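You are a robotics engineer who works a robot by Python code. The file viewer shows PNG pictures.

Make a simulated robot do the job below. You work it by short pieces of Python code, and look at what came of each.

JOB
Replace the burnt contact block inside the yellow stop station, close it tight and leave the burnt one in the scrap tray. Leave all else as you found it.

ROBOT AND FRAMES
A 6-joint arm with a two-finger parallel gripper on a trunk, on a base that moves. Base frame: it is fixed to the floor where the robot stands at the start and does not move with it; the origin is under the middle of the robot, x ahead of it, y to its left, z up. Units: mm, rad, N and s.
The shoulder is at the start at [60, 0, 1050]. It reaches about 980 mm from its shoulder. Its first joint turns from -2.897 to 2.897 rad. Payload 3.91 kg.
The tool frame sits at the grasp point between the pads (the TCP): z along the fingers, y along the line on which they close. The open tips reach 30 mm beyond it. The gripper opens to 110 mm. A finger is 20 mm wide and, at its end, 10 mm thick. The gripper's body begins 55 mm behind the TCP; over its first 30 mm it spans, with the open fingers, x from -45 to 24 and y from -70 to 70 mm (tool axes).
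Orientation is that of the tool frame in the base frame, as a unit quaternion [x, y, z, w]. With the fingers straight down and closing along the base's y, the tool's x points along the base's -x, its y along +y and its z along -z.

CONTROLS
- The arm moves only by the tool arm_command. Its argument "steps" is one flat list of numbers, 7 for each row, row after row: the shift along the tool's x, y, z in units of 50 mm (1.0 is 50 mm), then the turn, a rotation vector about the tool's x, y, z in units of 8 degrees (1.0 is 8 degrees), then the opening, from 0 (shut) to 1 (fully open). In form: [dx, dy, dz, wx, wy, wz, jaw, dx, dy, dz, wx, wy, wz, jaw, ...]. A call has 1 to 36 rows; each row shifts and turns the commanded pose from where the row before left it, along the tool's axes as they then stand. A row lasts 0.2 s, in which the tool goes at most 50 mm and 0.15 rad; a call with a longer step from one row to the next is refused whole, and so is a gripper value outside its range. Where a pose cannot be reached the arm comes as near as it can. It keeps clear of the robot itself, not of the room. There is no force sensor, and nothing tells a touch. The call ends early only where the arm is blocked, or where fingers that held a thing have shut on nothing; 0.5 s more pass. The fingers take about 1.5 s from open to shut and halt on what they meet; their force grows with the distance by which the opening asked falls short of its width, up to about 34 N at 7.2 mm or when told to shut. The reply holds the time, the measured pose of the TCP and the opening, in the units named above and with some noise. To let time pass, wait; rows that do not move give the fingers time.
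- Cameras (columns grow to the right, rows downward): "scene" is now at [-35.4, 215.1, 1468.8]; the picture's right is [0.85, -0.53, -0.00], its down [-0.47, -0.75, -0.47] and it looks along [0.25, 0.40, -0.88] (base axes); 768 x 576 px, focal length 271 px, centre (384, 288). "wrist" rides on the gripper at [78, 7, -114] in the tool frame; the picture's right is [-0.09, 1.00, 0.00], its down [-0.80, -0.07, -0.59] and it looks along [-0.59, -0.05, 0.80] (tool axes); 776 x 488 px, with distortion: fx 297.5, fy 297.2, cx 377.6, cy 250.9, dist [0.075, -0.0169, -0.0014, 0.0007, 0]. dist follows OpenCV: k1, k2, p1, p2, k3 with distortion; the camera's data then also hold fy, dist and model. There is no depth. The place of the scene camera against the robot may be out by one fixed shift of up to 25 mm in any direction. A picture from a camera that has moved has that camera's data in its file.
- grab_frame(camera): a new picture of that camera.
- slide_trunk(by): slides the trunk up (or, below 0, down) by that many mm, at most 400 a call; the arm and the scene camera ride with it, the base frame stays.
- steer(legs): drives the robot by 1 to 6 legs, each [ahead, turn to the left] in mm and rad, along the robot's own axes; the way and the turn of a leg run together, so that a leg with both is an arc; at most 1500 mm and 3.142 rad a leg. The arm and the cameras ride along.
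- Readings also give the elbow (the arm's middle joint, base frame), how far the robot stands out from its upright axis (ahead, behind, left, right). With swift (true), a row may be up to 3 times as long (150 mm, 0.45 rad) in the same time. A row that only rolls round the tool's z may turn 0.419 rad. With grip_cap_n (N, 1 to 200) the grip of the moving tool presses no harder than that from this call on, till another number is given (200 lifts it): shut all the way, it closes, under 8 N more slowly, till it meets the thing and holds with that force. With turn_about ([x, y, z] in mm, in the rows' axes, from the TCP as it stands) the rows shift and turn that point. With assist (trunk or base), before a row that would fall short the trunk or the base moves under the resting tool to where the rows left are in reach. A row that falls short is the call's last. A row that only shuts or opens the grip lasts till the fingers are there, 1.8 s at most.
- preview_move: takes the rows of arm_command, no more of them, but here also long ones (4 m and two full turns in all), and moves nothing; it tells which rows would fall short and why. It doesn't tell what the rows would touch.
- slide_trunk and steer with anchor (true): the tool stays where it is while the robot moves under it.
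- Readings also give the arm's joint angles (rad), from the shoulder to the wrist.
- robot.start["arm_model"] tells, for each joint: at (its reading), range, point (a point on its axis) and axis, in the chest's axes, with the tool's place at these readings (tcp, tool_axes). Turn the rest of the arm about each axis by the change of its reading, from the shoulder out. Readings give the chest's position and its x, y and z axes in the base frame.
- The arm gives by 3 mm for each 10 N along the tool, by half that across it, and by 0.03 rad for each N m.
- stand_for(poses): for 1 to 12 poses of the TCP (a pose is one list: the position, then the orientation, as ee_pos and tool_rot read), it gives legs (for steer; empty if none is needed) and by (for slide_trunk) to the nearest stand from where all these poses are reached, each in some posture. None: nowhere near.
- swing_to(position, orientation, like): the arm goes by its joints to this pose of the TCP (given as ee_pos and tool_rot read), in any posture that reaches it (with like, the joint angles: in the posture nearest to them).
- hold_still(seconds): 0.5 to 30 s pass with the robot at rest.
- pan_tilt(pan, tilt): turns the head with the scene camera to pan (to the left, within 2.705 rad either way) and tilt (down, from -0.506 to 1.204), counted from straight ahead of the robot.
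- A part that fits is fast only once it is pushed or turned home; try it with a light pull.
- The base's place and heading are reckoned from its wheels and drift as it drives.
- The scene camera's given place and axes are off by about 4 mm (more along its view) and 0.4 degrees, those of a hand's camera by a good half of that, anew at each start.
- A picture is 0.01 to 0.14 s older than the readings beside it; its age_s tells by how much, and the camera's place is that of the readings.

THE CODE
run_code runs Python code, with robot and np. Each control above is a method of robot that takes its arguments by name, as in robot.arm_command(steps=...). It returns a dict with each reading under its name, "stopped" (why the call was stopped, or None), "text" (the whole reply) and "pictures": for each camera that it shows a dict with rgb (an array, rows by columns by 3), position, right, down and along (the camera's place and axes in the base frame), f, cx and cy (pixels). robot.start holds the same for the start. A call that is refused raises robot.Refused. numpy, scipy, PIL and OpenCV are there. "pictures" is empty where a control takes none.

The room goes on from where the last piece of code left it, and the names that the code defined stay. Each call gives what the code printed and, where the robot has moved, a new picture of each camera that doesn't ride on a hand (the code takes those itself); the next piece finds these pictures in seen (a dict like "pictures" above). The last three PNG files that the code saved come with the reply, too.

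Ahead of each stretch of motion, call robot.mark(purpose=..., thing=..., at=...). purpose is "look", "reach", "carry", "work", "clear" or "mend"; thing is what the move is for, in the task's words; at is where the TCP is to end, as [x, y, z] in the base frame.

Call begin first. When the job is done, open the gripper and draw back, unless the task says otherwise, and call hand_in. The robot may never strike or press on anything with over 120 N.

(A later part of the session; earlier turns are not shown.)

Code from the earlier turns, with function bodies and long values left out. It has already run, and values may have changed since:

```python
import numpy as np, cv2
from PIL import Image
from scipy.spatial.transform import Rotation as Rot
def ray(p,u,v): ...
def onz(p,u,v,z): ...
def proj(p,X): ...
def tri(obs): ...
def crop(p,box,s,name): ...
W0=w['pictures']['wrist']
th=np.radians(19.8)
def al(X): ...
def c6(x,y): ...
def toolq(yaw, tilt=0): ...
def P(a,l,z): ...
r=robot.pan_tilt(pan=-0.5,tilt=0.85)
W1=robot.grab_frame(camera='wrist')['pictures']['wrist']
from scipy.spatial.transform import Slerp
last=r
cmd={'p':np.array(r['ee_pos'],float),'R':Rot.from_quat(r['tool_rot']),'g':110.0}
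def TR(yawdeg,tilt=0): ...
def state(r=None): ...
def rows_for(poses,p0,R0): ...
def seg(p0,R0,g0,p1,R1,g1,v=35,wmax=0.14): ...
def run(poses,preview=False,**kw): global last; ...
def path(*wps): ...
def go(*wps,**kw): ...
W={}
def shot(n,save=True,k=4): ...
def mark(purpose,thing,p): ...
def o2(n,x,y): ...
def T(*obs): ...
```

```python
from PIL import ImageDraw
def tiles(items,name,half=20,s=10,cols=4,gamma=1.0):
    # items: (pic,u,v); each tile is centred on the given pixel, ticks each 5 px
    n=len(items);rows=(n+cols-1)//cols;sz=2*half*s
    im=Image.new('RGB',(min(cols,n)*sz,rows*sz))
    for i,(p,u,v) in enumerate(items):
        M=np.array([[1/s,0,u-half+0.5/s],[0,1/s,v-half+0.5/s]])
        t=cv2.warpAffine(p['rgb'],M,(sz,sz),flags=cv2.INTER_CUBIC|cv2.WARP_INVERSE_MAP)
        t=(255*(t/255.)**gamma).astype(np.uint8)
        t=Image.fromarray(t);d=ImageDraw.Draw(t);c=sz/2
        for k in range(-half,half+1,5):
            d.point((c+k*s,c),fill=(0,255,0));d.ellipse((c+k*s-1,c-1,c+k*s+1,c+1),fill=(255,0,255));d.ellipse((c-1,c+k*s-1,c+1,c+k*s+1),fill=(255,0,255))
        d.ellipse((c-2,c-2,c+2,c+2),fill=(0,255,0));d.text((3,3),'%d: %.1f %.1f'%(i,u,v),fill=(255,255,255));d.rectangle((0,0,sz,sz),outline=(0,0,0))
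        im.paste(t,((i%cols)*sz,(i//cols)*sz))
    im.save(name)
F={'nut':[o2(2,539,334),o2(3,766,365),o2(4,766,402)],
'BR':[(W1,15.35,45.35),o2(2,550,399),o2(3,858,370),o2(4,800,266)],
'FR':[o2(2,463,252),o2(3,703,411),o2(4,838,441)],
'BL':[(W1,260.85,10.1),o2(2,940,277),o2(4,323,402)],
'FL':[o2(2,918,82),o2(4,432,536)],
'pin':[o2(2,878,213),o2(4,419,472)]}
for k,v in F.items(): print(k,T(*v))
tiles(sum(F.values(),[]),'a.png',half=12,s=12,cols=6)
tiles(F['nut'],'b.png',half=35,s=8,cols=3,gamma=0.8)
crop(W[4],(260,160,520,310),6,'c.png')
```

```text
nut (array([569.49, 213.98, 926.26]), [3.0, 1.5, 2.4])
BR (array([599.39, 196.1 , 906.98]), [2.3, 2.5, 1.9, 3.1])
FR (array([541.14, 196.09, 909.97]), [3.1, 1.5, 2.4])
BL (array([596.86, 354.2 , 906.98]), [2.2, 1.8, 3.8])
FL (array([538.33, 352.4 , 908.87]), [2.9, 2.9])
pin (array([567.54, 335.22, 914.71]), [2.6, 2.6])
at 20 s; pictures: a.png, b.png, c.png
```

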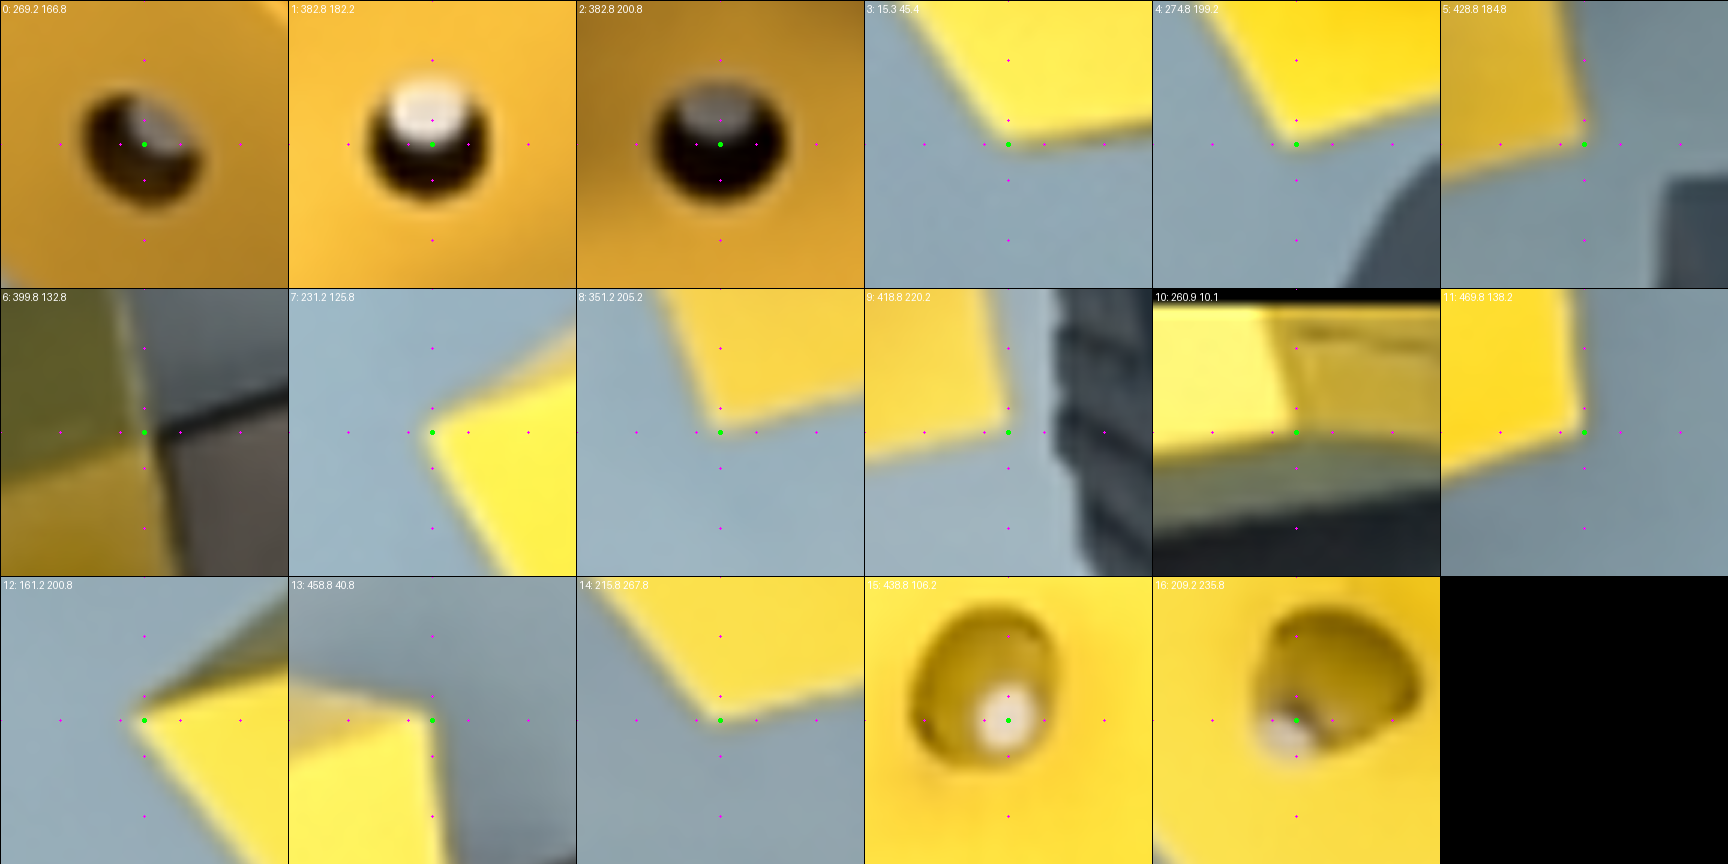

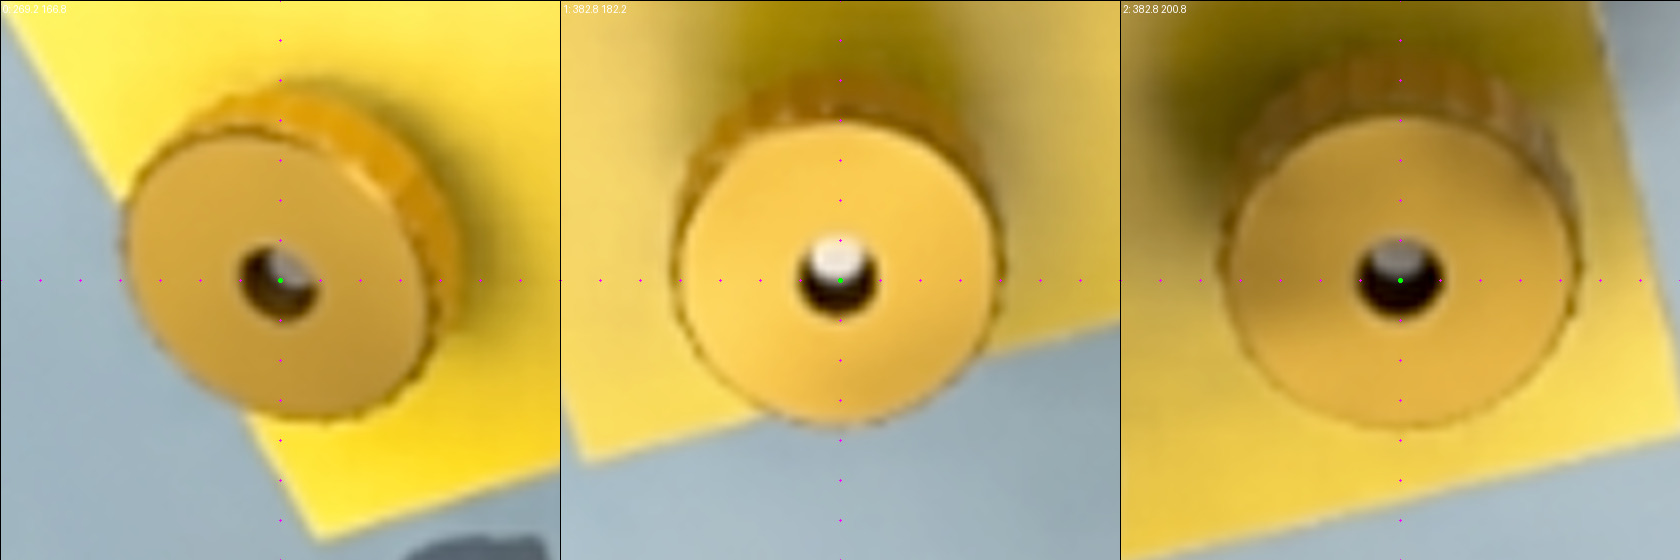

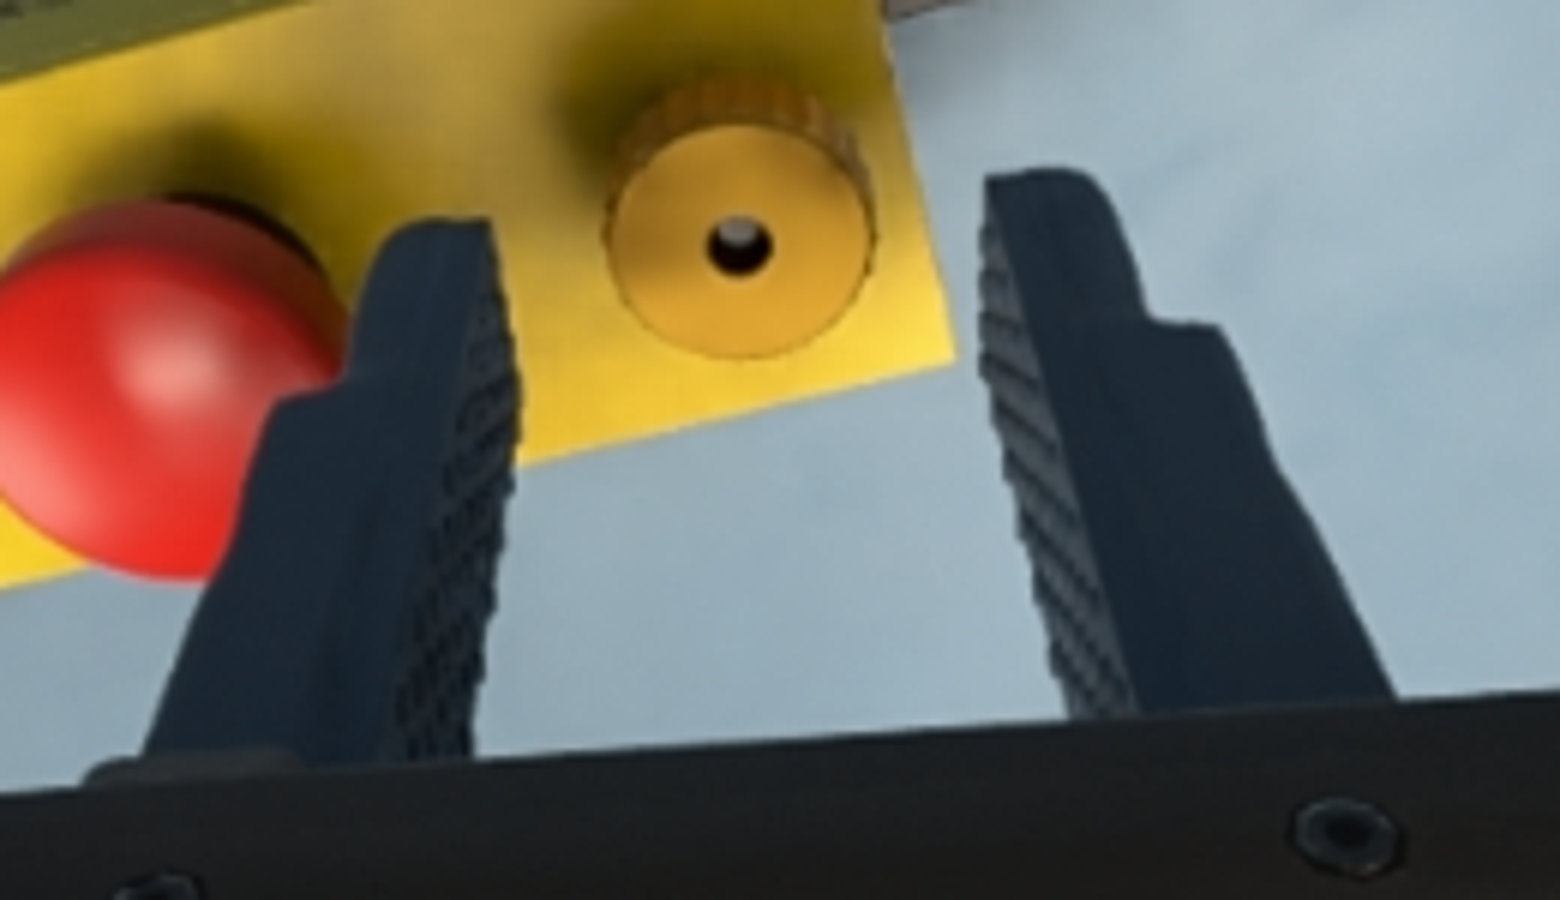

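```python
from scipy.optimize import least_squares
def camR(p):
    M=np.stack([p['right'],p['down'],p['along']],1);u,_,vt=np.linalg.svd(M);return u@vt
for p,ee,q in [(W0,robot.start['ee_pos'],robot.start['tool_rot']),(W1,[508.0, 625.4, 1031.8],[-0.156, 0.988, 0.002, 0.001]),(W[2],[460.5, 475.0, 1014.7],[-0.067, 0.998, -0.001, -0.001]),(W[4],last['ee_pos'],last['tool_rot'])]:
    R=Rot.from_quat(q);print(R.inv().apply(p['position']-np.array(ee)),np.degrees((R.inv()*Rot.from_matrix(camR(p))).as_rotvec()))
ps=[robot.grab_frame(camera='wrist') for _ in range(3)]
print(ps[0].keys());print([ (x['pictures']['wrist']['position'],x['pictures']['wrist']['along']*100) for x in ps])
```

```text
[  78.71    5.24 -113.8 ] [-27.52 -30.26  91.41]
[  77.89    5.34 -112.08] [-27.46 -30.27  91.41]
[  78.67    4.82 -113.64] [-27.58 -30.28  91.39]
[  77.45    7.89 -112.81] [-27.68 -30.06  91.54]
dict_keys(['stopped', 'text', 'taken', 'pictures'])
[(array([ 541.6,  401.4, 1084.2]), array([-59.24,  -4.71, -80.42])), (array([ 541.6,  401.4, 1084.2]), array([-59.24,  -4.71, -80.42])), (array([ 541.6,  401.4, 1084.2]), array([-59.24,  -4.71, -80.42]))]
at 20 s; pictures: none, as the robot has not moved
```

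```python
Rct=Rot.from_rotvec(np.radians([-27.56,-30.22,91.44])); pct=np.array([78,6.6,-113.6])
EE={1:(np.array([508.1, 625.55, 1031.7]),Rot.from_quat([-0.156, 0.988, 0.002, 0.001])),
    2:(np.array([460.5, 475.0, 1014.7]),Rot.from_quat([-0.067, 0.998, -0.001, -0.001])),
    3:(P(569.0,213.91,992.4),Rot.from_matrix(camR(W[3]))*Rct.inv()),
    4:(np.array(last['ee_pos']),Rot.from_quat(last['tool_rot']))}
OBS={'nut':[(2,269.0,167.2),(3,382.5,181.9),(4,382.8,200.7)],
'BR':[(1,14.9,45.6),(2,274.3,199.7),(3,429.2,184.8),(4,400.2,133.0)],
'FR':[(2,230.6,125.4),(3,350.8,205.4),(4,418.9,220.0)],
'BL':[(1,261.0,10.3),(2,469.9,138.2),(4,160.2,200.6)],
'FL':[(2,458.8,40.5),(4,215.5,268.0)],
'pin':[(2,438.6,106.2),(4,208.2,237.0)]}
FING=[((341.2,195.9),(10,-21.2,30)),((423.8,188.8),(10,21.2,30)),((330,196.8),(10,-27.45,30)),((435.8,188.0),(10,27.45,30)),((302.3,199.3),(10,-42.45,30)),((465.3,185.8),(10,42.45,30))]
Kw=np.array([[297.5,0,377.6],[0,297.2,250.9],[0,0,1]]);Dw=np.array([0.075,-0.0169,-0.0014,0.0007,0])
def pj(c): return cv2.projectPoints(np.atleast_2d(c).astype(float),np.zeros(3),np.zeros(3),Kw,Dw)[0][:,0,:]
def fit(mode,usef=True):
    names=list(OBS);ids=sorted({o[0] for v in OBS.values() for o in v})
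    def base(i):
        if mode=='ee': return EE[i]
        R=Rot.from_matrix(camR(W[i]))*Rct.inv(); return W[i]['position']-R.apply(pct),R
    X0=[tri([(W[i],u,v) for i,u,v in OBS[n]])[0] for n in names]
    def res(x):
        pc=pct+x[:3];Rc=Rct*Rot.from_rotvec(x[3:6]/1000);out=[x[:3]/2.5,x[3:6]/5]
        dv=x[6:6+6*len(ids)].reshape(-1,6);Xs=x[6+6*len(ids):].reshape(-1,3)
        out+=[(dv/np.array([.4,.4,.4,1.5,1.5,1.5])).ravel()]
        for n,X in zip(names,Xs):
            for i,u,v in OBS[n]:
                p,R=base(i);d=dv[ids.index(i)];p=p+d[:3];R=Rot.from_rotvec(d[3:]/1000)*R
                out.append((pj(Rc.inv().apply(R.inv().apply(X-p)-pc))[0]-[u,v])/0.4)
        if usef:
            for uv,Xt in FING: out.append((pj(Rc.inv().apply(np.array(Xt)-pc))[0]-uv)/[1.5,6])
        return np.concatenate(out)
    s=least_squares(res,np.concatenate([np.zeros(6+6*len(ids))]+X0))
    x=s.x;print(mode,'cost',s.cost,'mount',x[:6]);print(x[6:6+6*len(ids)].reshape(-1,6))
    Xs=x[6+6*len(ids):].reshape(-1,3)
    for n,X in zip(names,Xs):print(n,al(X))
    pc=pct+x[:3];Rc=Rct*Rot.from_rotvec(x[3:6]/1000)
    print([pj(Rc.inv().apply(np.array(Xt)-pc))[0]-uv for uv,Xt in FING])
    return pc,Rc,dict(zip(names,Xs)),dict(zip(ids,x[6:6+6*len(ids)].reshape(-1,6)))
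fe=fit('ee');fc=fit('cam');fit('ee',False);
```

```text
ee cost 9.714368345230316 mount [ 1.06 -2.65  0.33  3.65  0.1   2.99]
[[-0.21 -0.03 -0.07  0.25  0.37 -0.48]
 [ 0.42 -0.1   0.45 -0.54 -0.63  0.36]
 [-0.06  0.61 -0.26  0.84  0.04 -0.02]
 [-0.16 -0.48 -0.11 -0.72  0.1  -0.05]]
nut [569.36 216.03 925.06]
BR [598.84 197.98 907.74]
FR [540.39 197.84 907.97]
BL [597.01 354.86 908.54]
FL [539.29 354.17 908.54]
pin [568.43 336.61 915.83]
[array([0.57, 2.84]), array([-1.27,  3.16]), array([0.04, 2.87]), array([-1.09,  2.89]), array([-0.33,  2.54]), array([-0.94,  2.41])]
cam cost 7.033055835210897 mount [ 0.8  -2.16  0.39  4.08 -2.64  5.6 ]
[[-0.24 -0.02  0.   -0.07  0.4  -0.75]
 [ 0.18  0.03  0.04 -0.04 -0.27  0.2 ]
 [ 0.2   0.31 -0.08  0.47 -0.24  0.03]
 [-0.14 -0.32  0.05 -0.3   0.15 -0.04]]
nut [568.35 214.46 924.08]
BR [597.8  196.24 906.6 ]
FR [539.24 196.32 906.95]
BL [596.61 353.47 907.08]
FL [538.7  353.13 906.86]
pin [567.9  335.35 914.32]
[array([0.25, 2.76]), array([-1.52,  2.83]), array([-0.28,  2.83]), array([-1.32,  2.51]), array([-0.64,  2.59]), array([-1.12,  1.93])]
ee cost 7.446191859197343 mount [ 1.65 -2.16  0.02  1.71 -0.02  1.62]
[[-0.17  0.07 -0.11  0.5   0.28 -0.25]
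 [ 0.48 -0.25  0.5  -0.79 -0.7   0.26]
 [-0.2   0.47 -0.21  0.69  0.17 -0.07]
 [-0.11 -0.29 -0.18 -0.58  0.07  0.01]]
nut [569.47 215.85 924.93]
BR [599.06 197.79 907.69]
FR [540.43 197.58 907.88]
BL [597.01 355.1  908.58]
FL [539.14 354.33 908.69]
pin [568.35 336.82 915.84]
[array([-0.01,  3.02]), array([-2.14,  3.5 ]), array([-0.49,  3.03]), array([-2.01,  3.24]), array([-0.77,  2.65]), array([-1.99,  2.82])]
at 20 s; pictures: none, as the robot has not moved
```

```python
PC,RC=fc[0],fc[1]
def toolpose(p):
    R=Rot.from_matrix(camR(p))*Rct.inv(); return np.array(p['position'])-R.apply(pct),R
def cal(p):
    t,R=toolpose(p);M=(R*RC).as_matrix();q=dict(p);q.update(position=t+R.apply(PC),right=M[:,0],down=M[:,1],along=M[:,2]);return q
def o2(n,x,y): return (cal(W[n]),x/2-0.25,y/2-0.25)
def o1(n,x,y): return (cal(W[n]),x,y)
def here(pr=True):
    t,R=toolpose(robot.grab_frame(camera='wrist')['pictures']['wrist']);M=R.as_matrix()
    if pr: print('  true alz',al(t),'yaw %.2f'%np.degrees(np.arctan2(-M[1,0],-M[0,0])-th),'tilt',np.round(al(M[:,2])*1000,1)[:2],'cmd',al(cmd['p']))
    return t,R
M=RC.as_matrix();TC=dict(W[4]);TC.update(position=PC,right=M[:,0],down=M[:,1],along=M[:,2])
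def ontool(u,v,ax,val):
    o,d=ray(TC,u,v);return o+d*(val-o[ax])/d[ax]
here()
print([ontool(260+x/6-.4,160+y/6-.4,0,10) for x,y in [(985,176),(1095,180),(1145,318),(1220,326),(1280,475),(1395,695)]])
# button outline
for n,(x0,x1,y) in {3:(622,781,145),2:(639,762,283)}.items():
    for z in (925,930,935):
        a,b=onz(*o2(n,x0,y),z),onz(*o2(n,x1,y),z);print(n,z,al((a+b)/2),np.linalg.norm(a-b))
a,b=onz(*o1(4,360,199),923),onz(*o1(4,405.5,199),923);print('nut dia',np.linalg.norm(a-b))
print('bolt R',[al(onz(*o2(4,840,291),z)) for z in (850,855,860)])
print('base corner',[al(onz(*o2(4,789,220),z)) for z in (845,850,855,860)])
print('cover low corner',[al(onz(*o2(4,792,226),z)) for z in (845,850,855,860)])
print('new block',[al(onz(*o2(3,x,y),850)) for x,y in [(1431,205),(1433,172)]],[al(onz(*o2(3,1508,222),z)) for z in (875,880,885)])
```

```text
true alz [570.   214.4  970.54] yaw -190.08 tilt [0.8 0.3] cmd [570.6 216.  972. ]
[array([10.  , 22.33, 33.03]), array([10.  , 31.37, 30.23]), array([10.  , 30.97,  6.02]), array([10.  , 36.01,  3.9 ]), array([ 10.  ,  35.41, -15.78]), array([ 10.  ,  36.05, -37.66])]
3 925 [567.76 275.56 925.  ] 40.57184088505878
3 930 [568.29 275.95 930.  ] 39.44241612263732
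3 935 [568.82 276.34 935.  ] 38.312991360215854
2 925 [567.93 274.72 925.  ] 40.5924700723895
2 930 [566.69 275.6  930.  ] 39.59320479071858
2 935 [565.44 276.47 935.  ] 38.593939509047594
nut dia 26.95044849659445
bolt R [array([569.82, 184.17, 850.  ]), array([571.47, 184.42, 855.  ]), array([573.11, 184.68, 860.  ])]
base corner [array([597.92, 197.32, 845.  ]), array([598.94, 197.29, 850.  ]), array([599.97, 197.27, 855.  ]), array([600.99, 197.25, 860.  ])]
cover low corner [array([595.7 , 196.71, 845.  ]), array([596.77, 196.7 , 850.  ]), array([597.84, 196.69, 855.  ]), array([598.91, 196.68, 860.  ])]
new block [array([810.73, 173.22, 850.  ]), array([807.54, 185.29, 850.  ])] [array([814.13, 171.38, 875.  ]), array([809.18, 173.95, 880.  ]), array([804.23, 176.52, 885.  ])]
at 20 s; pictures: none, as the robot has not moved
```

```python
t,R=here();cmd['p']=t.copy()
NA,NL=568.4,214.5
mark('reach','thumb nut of the yellow stop station',P(NA,NL,941.5))
go(dict(p=P(NA,NL,941.5),R=TR(-196),g=36,v=12))
here();shot(5);print(last['text'])
print(al(onz(*o2(5,766,466),924.1)), proj(cal(W[5]),P(NA,NL,924.1))*2)
```

```text
true alz [570.   214.4  970.54] yaw -190.08 tilt [0.8 0.3] cmd [570.6 216.  972. ]
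alz [567.8  214.12 945.3 ] yaw -195.8 zaxis [   -2.     1. -1000.] gap 36.1 j [0.579, 0.264, 0.0, 2.251, 0.002, 0.628, 2.803] stopped None t 20.6
  true alz [566.45 213.28 942.24] yaw -195.85 tilt [ 0.5 -0.8] cmd [568.4 214.5 941.5]
clock: 20.6
ee_pos: [461.7, 393.8, 945.3]
tool_rot: [0.999, 0.035, -0.001, 0.0]
finger_gap: 36.1
joint angles: [0.579, 0.264, 0.0, 2.251, 0.002, 0.628, 2.803]
elbow: [222.1, 459.9, 1426.5]
joints allow a turn about the tool's z of: [0.175, -5.76]
trunk travel left (down, up): [-475.0, 135.0]
robot x, y, heading: [29.8, 473.8, 0.313]
stands out: [485.0, 260.0, 263.0, 273.0]
chest position: [29.9, 477.6, 1049.6]
chest axes: [[0.9516, 0.3073, 0.0002], [-0.3073, 0.9516, -0.0003], [-0.0003, 0.0002, 1.0]]
head pan, tilt: [-0.501, 0.85]
[561.26 215.58 924.1 ] [[759.61 442.19]]
at 21 s; pictures: scene, w5.png
```

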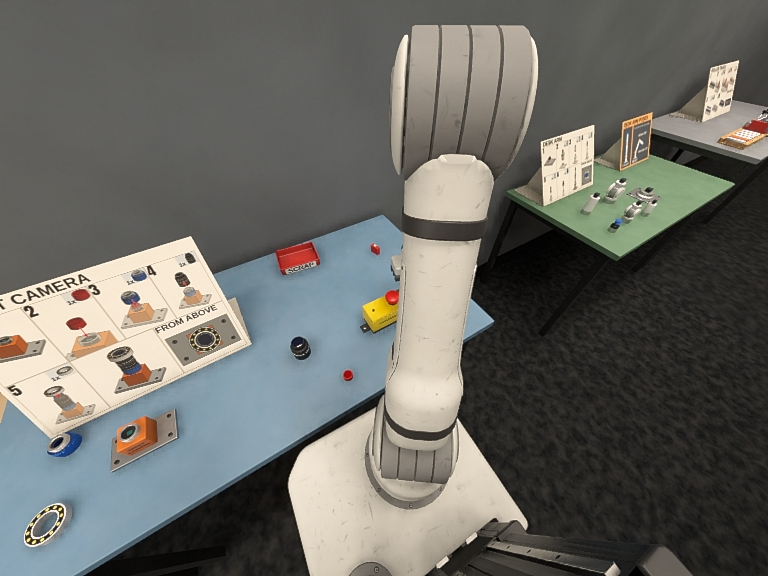

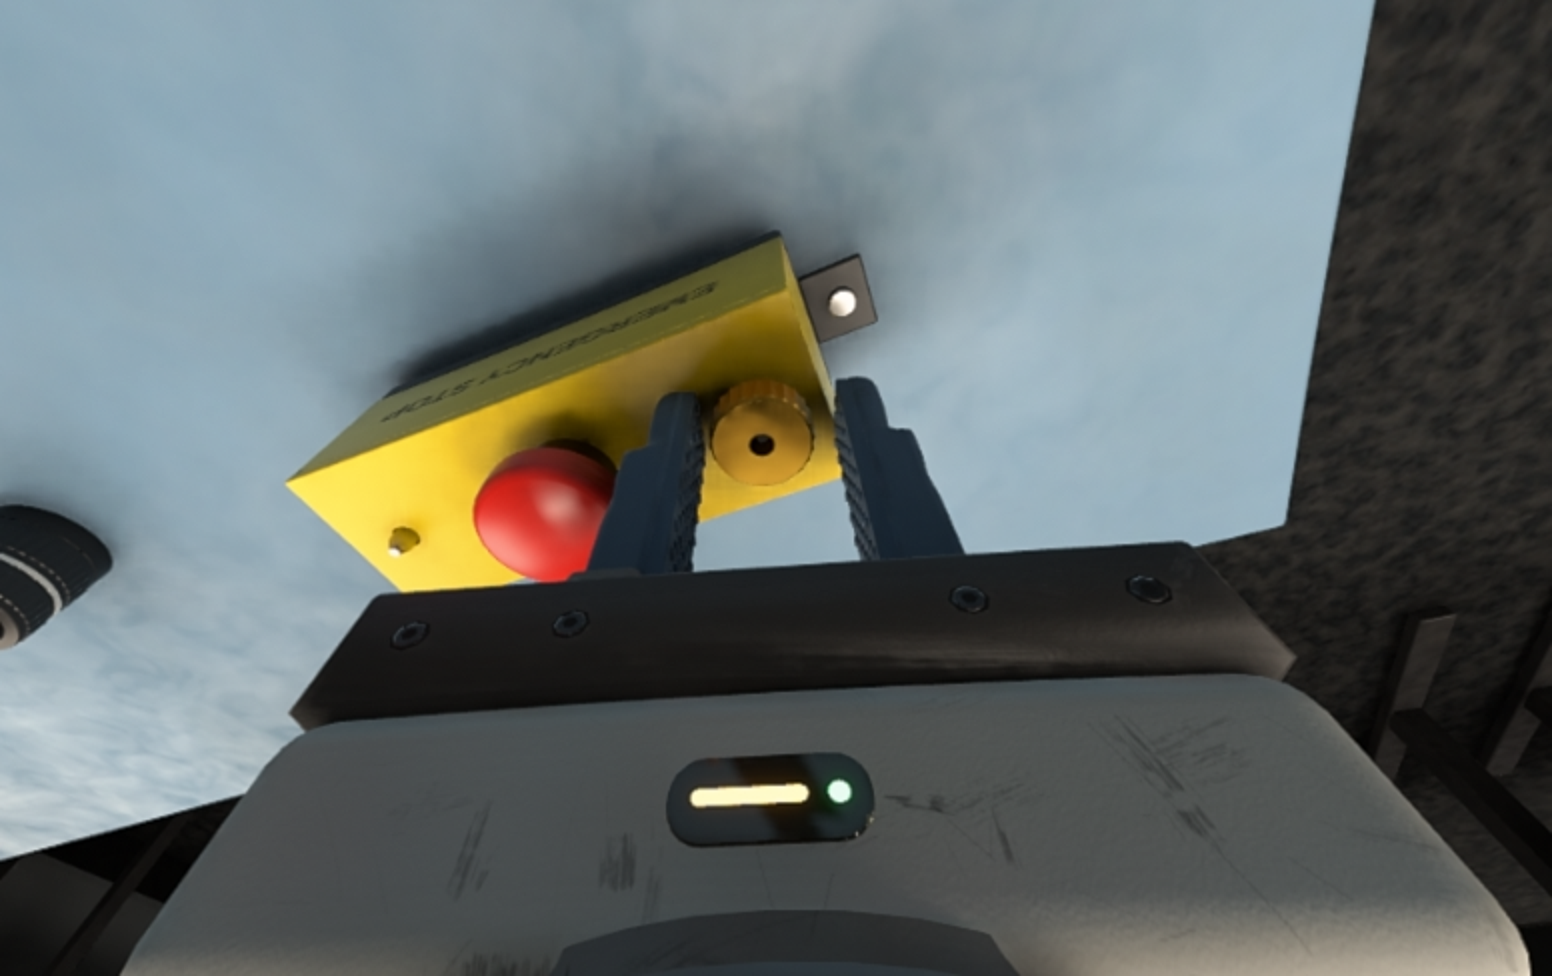

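```python
here();print(al(onz(*o2(5,761,445),924.1)))
def grip(g,**kw): return run([(cmd['p'],cmd['R'],g)],**kw)
def spin(deg,dz=0,step=0.3,g=None):
    n=int(np.ceil(abs(np.radians(deg))/step));g=cmd['g'] if g is None else g
    return [(cmd['p']+np.array([0,0,dz*t]),cmd['R']*Rot.from_euler('z',-np.radians(deg)*t),g) for t in np.linspace(0,1,n+1)[1:]]
mark('work','thumb nut: unscrew it',P(NA,NL,942.5))
p=cmd['p']+P(0.6,0.8,0)
run([(p,cmd['R'],30),(p,cmd['R'],0)]);here();shot(6,False)
run(spin(160,dz=0.8,step=0.148));here();shot(7)
tiles([(W[i],382,215) for i in (5,6,7)],'a.png',half=45,s=6,gamma=0.7)
```

```text
true alz [566.45 213.28 942.24] yaw -195.85 tilt [ 0.5 -0.8] cmd [568.4 214.5 941.5]
[567.68 214.53 924.1 ]
alz [567.01 216.64 943.7 ] yaw -195.9 zaxis [   -1.     3. -1000.] gap 23.7 j [0.578, 0.262, 0.0, 2.253, 0.002, 0.628, 2.806] stopped None t 21.6
  true alz [566.68 214.18 942.66] yaw -195.89 tilt [ 1.7 -0.5] cmd [569.  215.3 941.5]
alz [569.96 216.   944.5 ] yaw -36.4 zaxis [    4.    -0. -1000.] gap 23.4 j [0.576, 0.262, 0.0, 2.248, 0.002, 0.627, 0.024] stopped None t 25.8
  true alz [570.01 214.26 943.85] yaw -36.38 tilt [ 4.3 -0. ] cmd [569.  215.3 942.3]
at 26 s; pictures: scene, w7.png, a.png
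```

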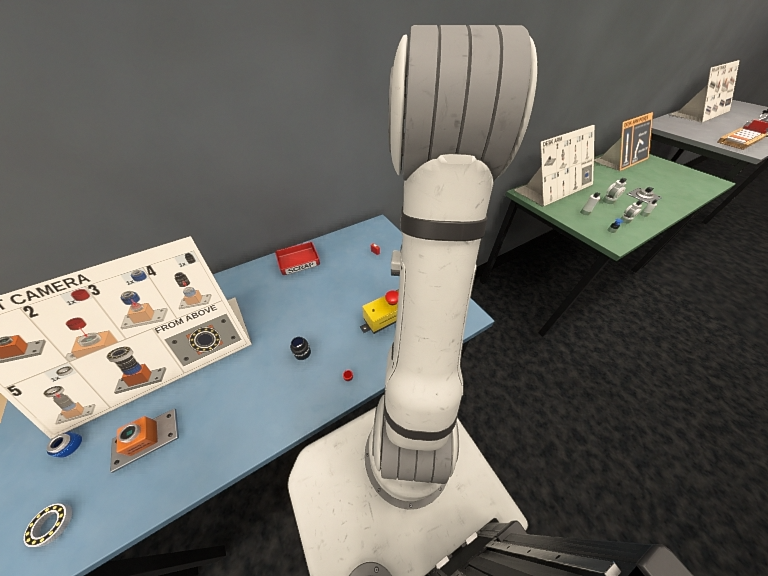

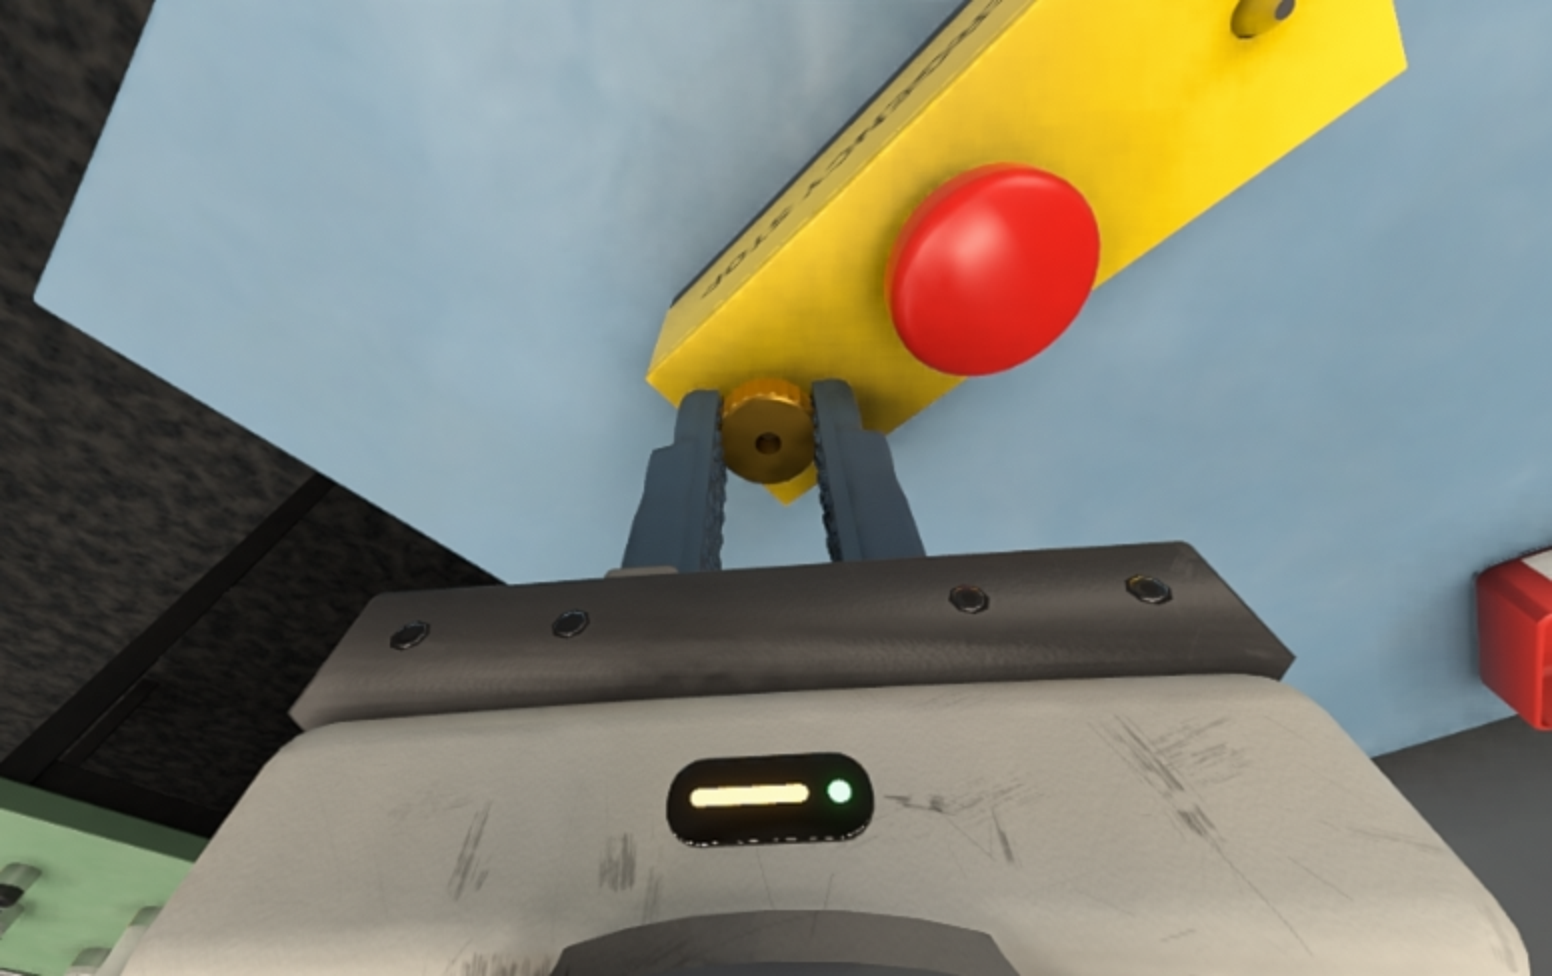

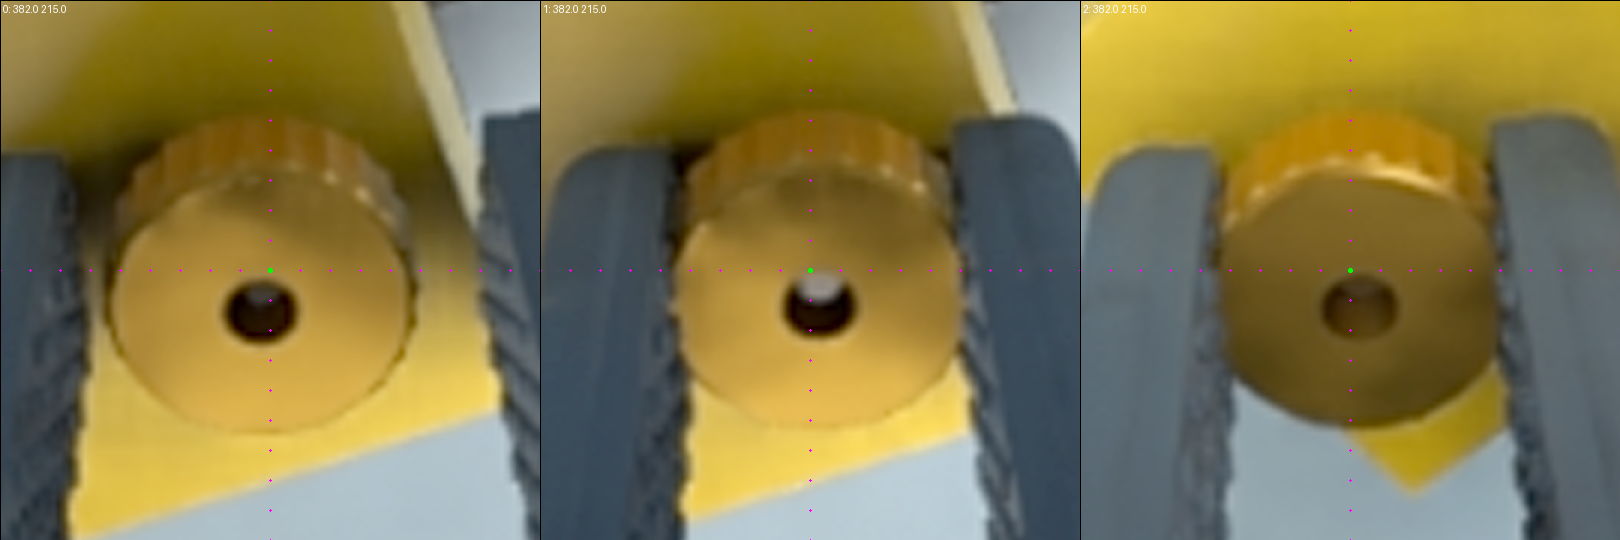

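```python
run(spin(164,dz=2.0,step=0.3));here();shot(8)
go(dict(p=cmd['p']+[0,0,3.0]));here();shot(9,False)
tiles([(W[i],382,215) for i in (7,8,9)],'a.png',half=45,s=6,gamma=0.7)
```

```text
alz [568.7  217.52 945.7 ] yaw 127.9 zaxis [    2.     6. -1000.] gap 23.5 j [0.574, 0.26, 0.0, 2.251, 0.003, 0.632, -2.843] stopped None t 28.1
  true alz [566.98 216.4  943.75] yaw 127.85 tilt [0.1 2.3] cmd [569.  215.3 944.3]
alz [568.7  217.52 945.7 ] yaw 127.9 zaxis [    1.     4. -1000.] gap 23.5 j [0.574, 0.258, 0.0, 2.251, 0.003, 0.634, -2.841] stopped None t 28.6
  true alz [566.96 216.38 943.8 ] yaw 127.81 tilt [-1.3  2.2] cmd [569.  215.3 947.3]
at 29 s; pictures: scene, w8.png, a.png
```

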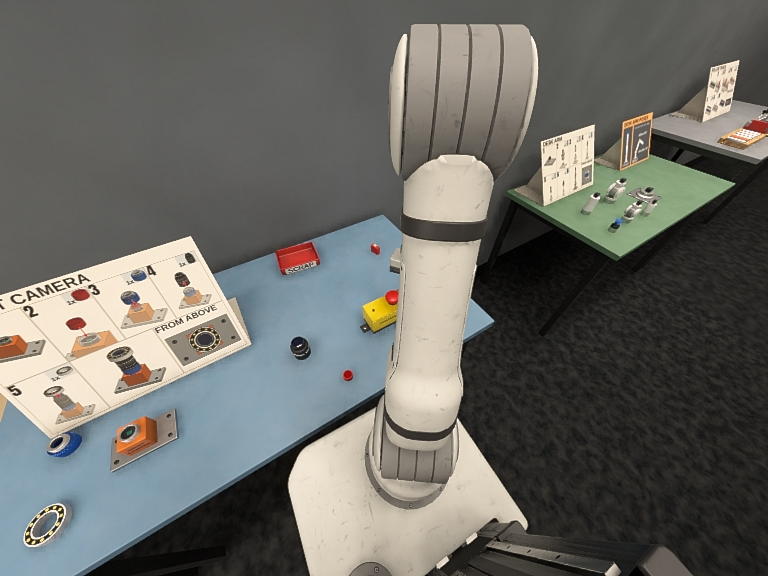

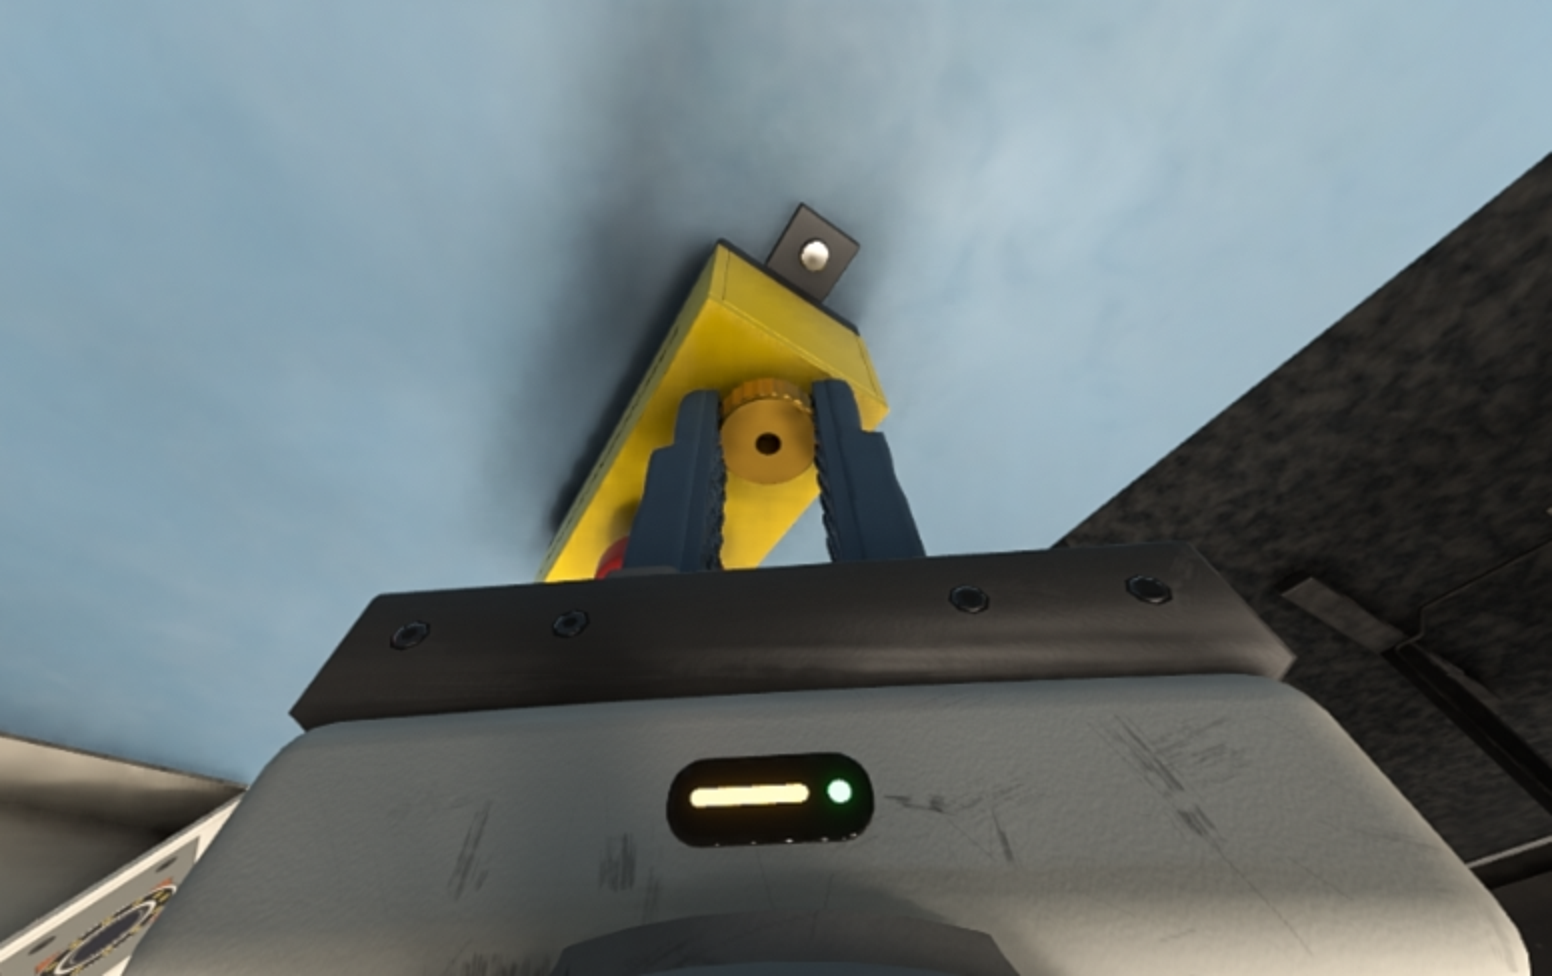

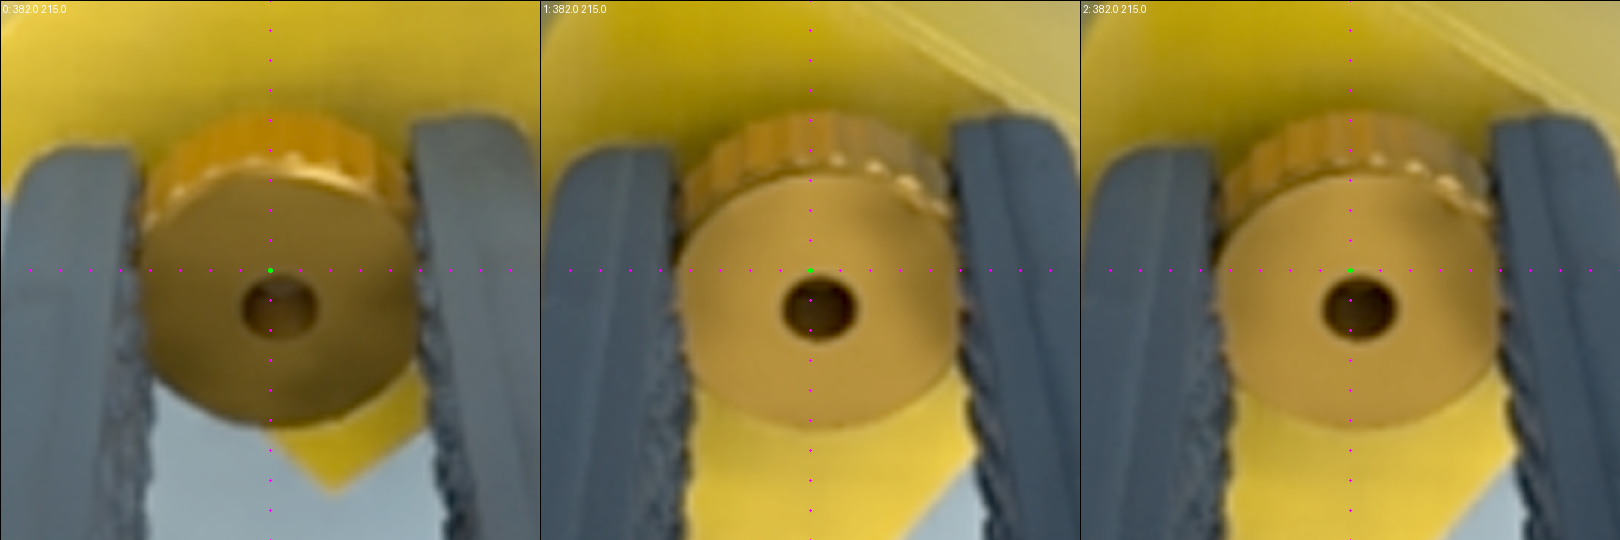

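```python
def rewind(deg,dz=0,g=35):
    p=cmd['p']+np.array([0,0,dz])
    ps=[(p,cmd['R'],cmd['g'])] if dz else []
    ps+=[(p,cmd['R'],g)]
    n=int(np.ceil(abs(np.radians(deg))/0.41))
    ps+=[(p,cmd['R']*Rot.from_euler('z',-np.radians(deg)*t),g) for t in np.linspace(0,1,n+1)[1:]]
    return ps
run(rewind(-324,dz=-4.0));t,R=here();shot(10,False)
tiles([(W[i],382,215) for i in (5,10)],'a.png',half=45,s=6,gamma=0.7)
```

```text
alz [568.19 217.28 944.1 ] yaw -196.0 zaxis [    1.     2. -1000.] gap 35.2 j [0.576, 0.26, 0.0, 2.253, 0.003, 0.628, 2.81] stopped None t 32.7
  true alz [566.09 216.55 944.38] yaw -196.05 tilt [-0.3 -1.7] cmd [569.  215.3 943.3]
at 33 s; pictures: scene, a.png
```

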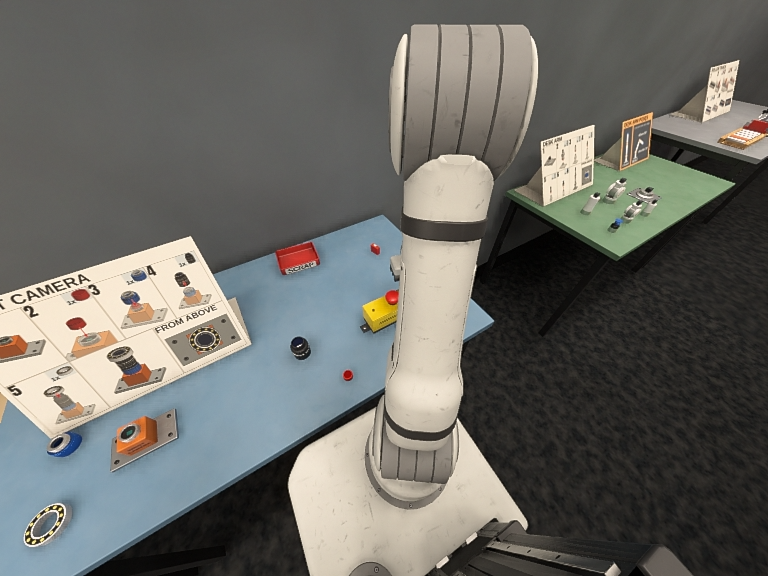

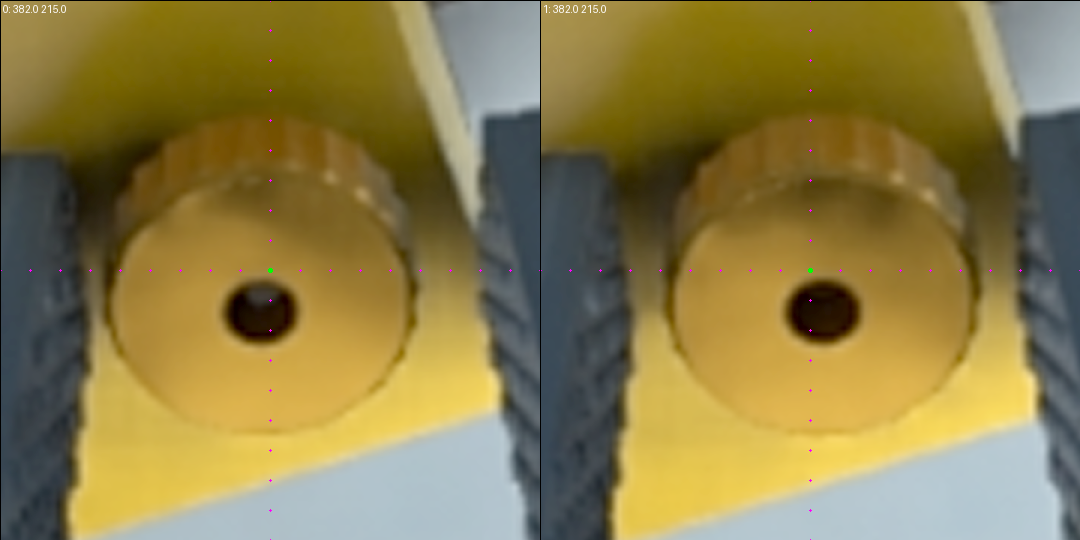

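```python
grip(0);here()
run(spin(324,dz=5.5,step=0.35));here();shot(11)
tiles([(W[i],382,215) for i in (9,11)],'a.png',half=45,s=6,gamma=0.7)
```

```text
alz [568.09 217.   944.1 ] yaw -196.0 zaxis [    1.     2. -1000.] gap 24.2 j [0.576, 0.26, 0.0, 2.253, 0.002, 0.628, 2.812] stopped None t 33.2
  true alz [566.01 216.3  944.34] yaw -196.07 tilt [-1.3 -2.1] cmd [569.  215.3 943.3]
alz [570.03 217.36 945.1 ] yaw 128.0 zaxis [   -2.     4. -1000.] gap 23.2 j [0.574, 0.258, 0.0, 2.251, 0.003, 0.635, -2.847] stopped None t 37.0
  true alz [567.48 216.74 944.42] yaw 128.01 tilt [-3.7  2.5] cmd [569.  215.3 948.8]
at 37 s; pictures: scene, w11.png, a.png
```

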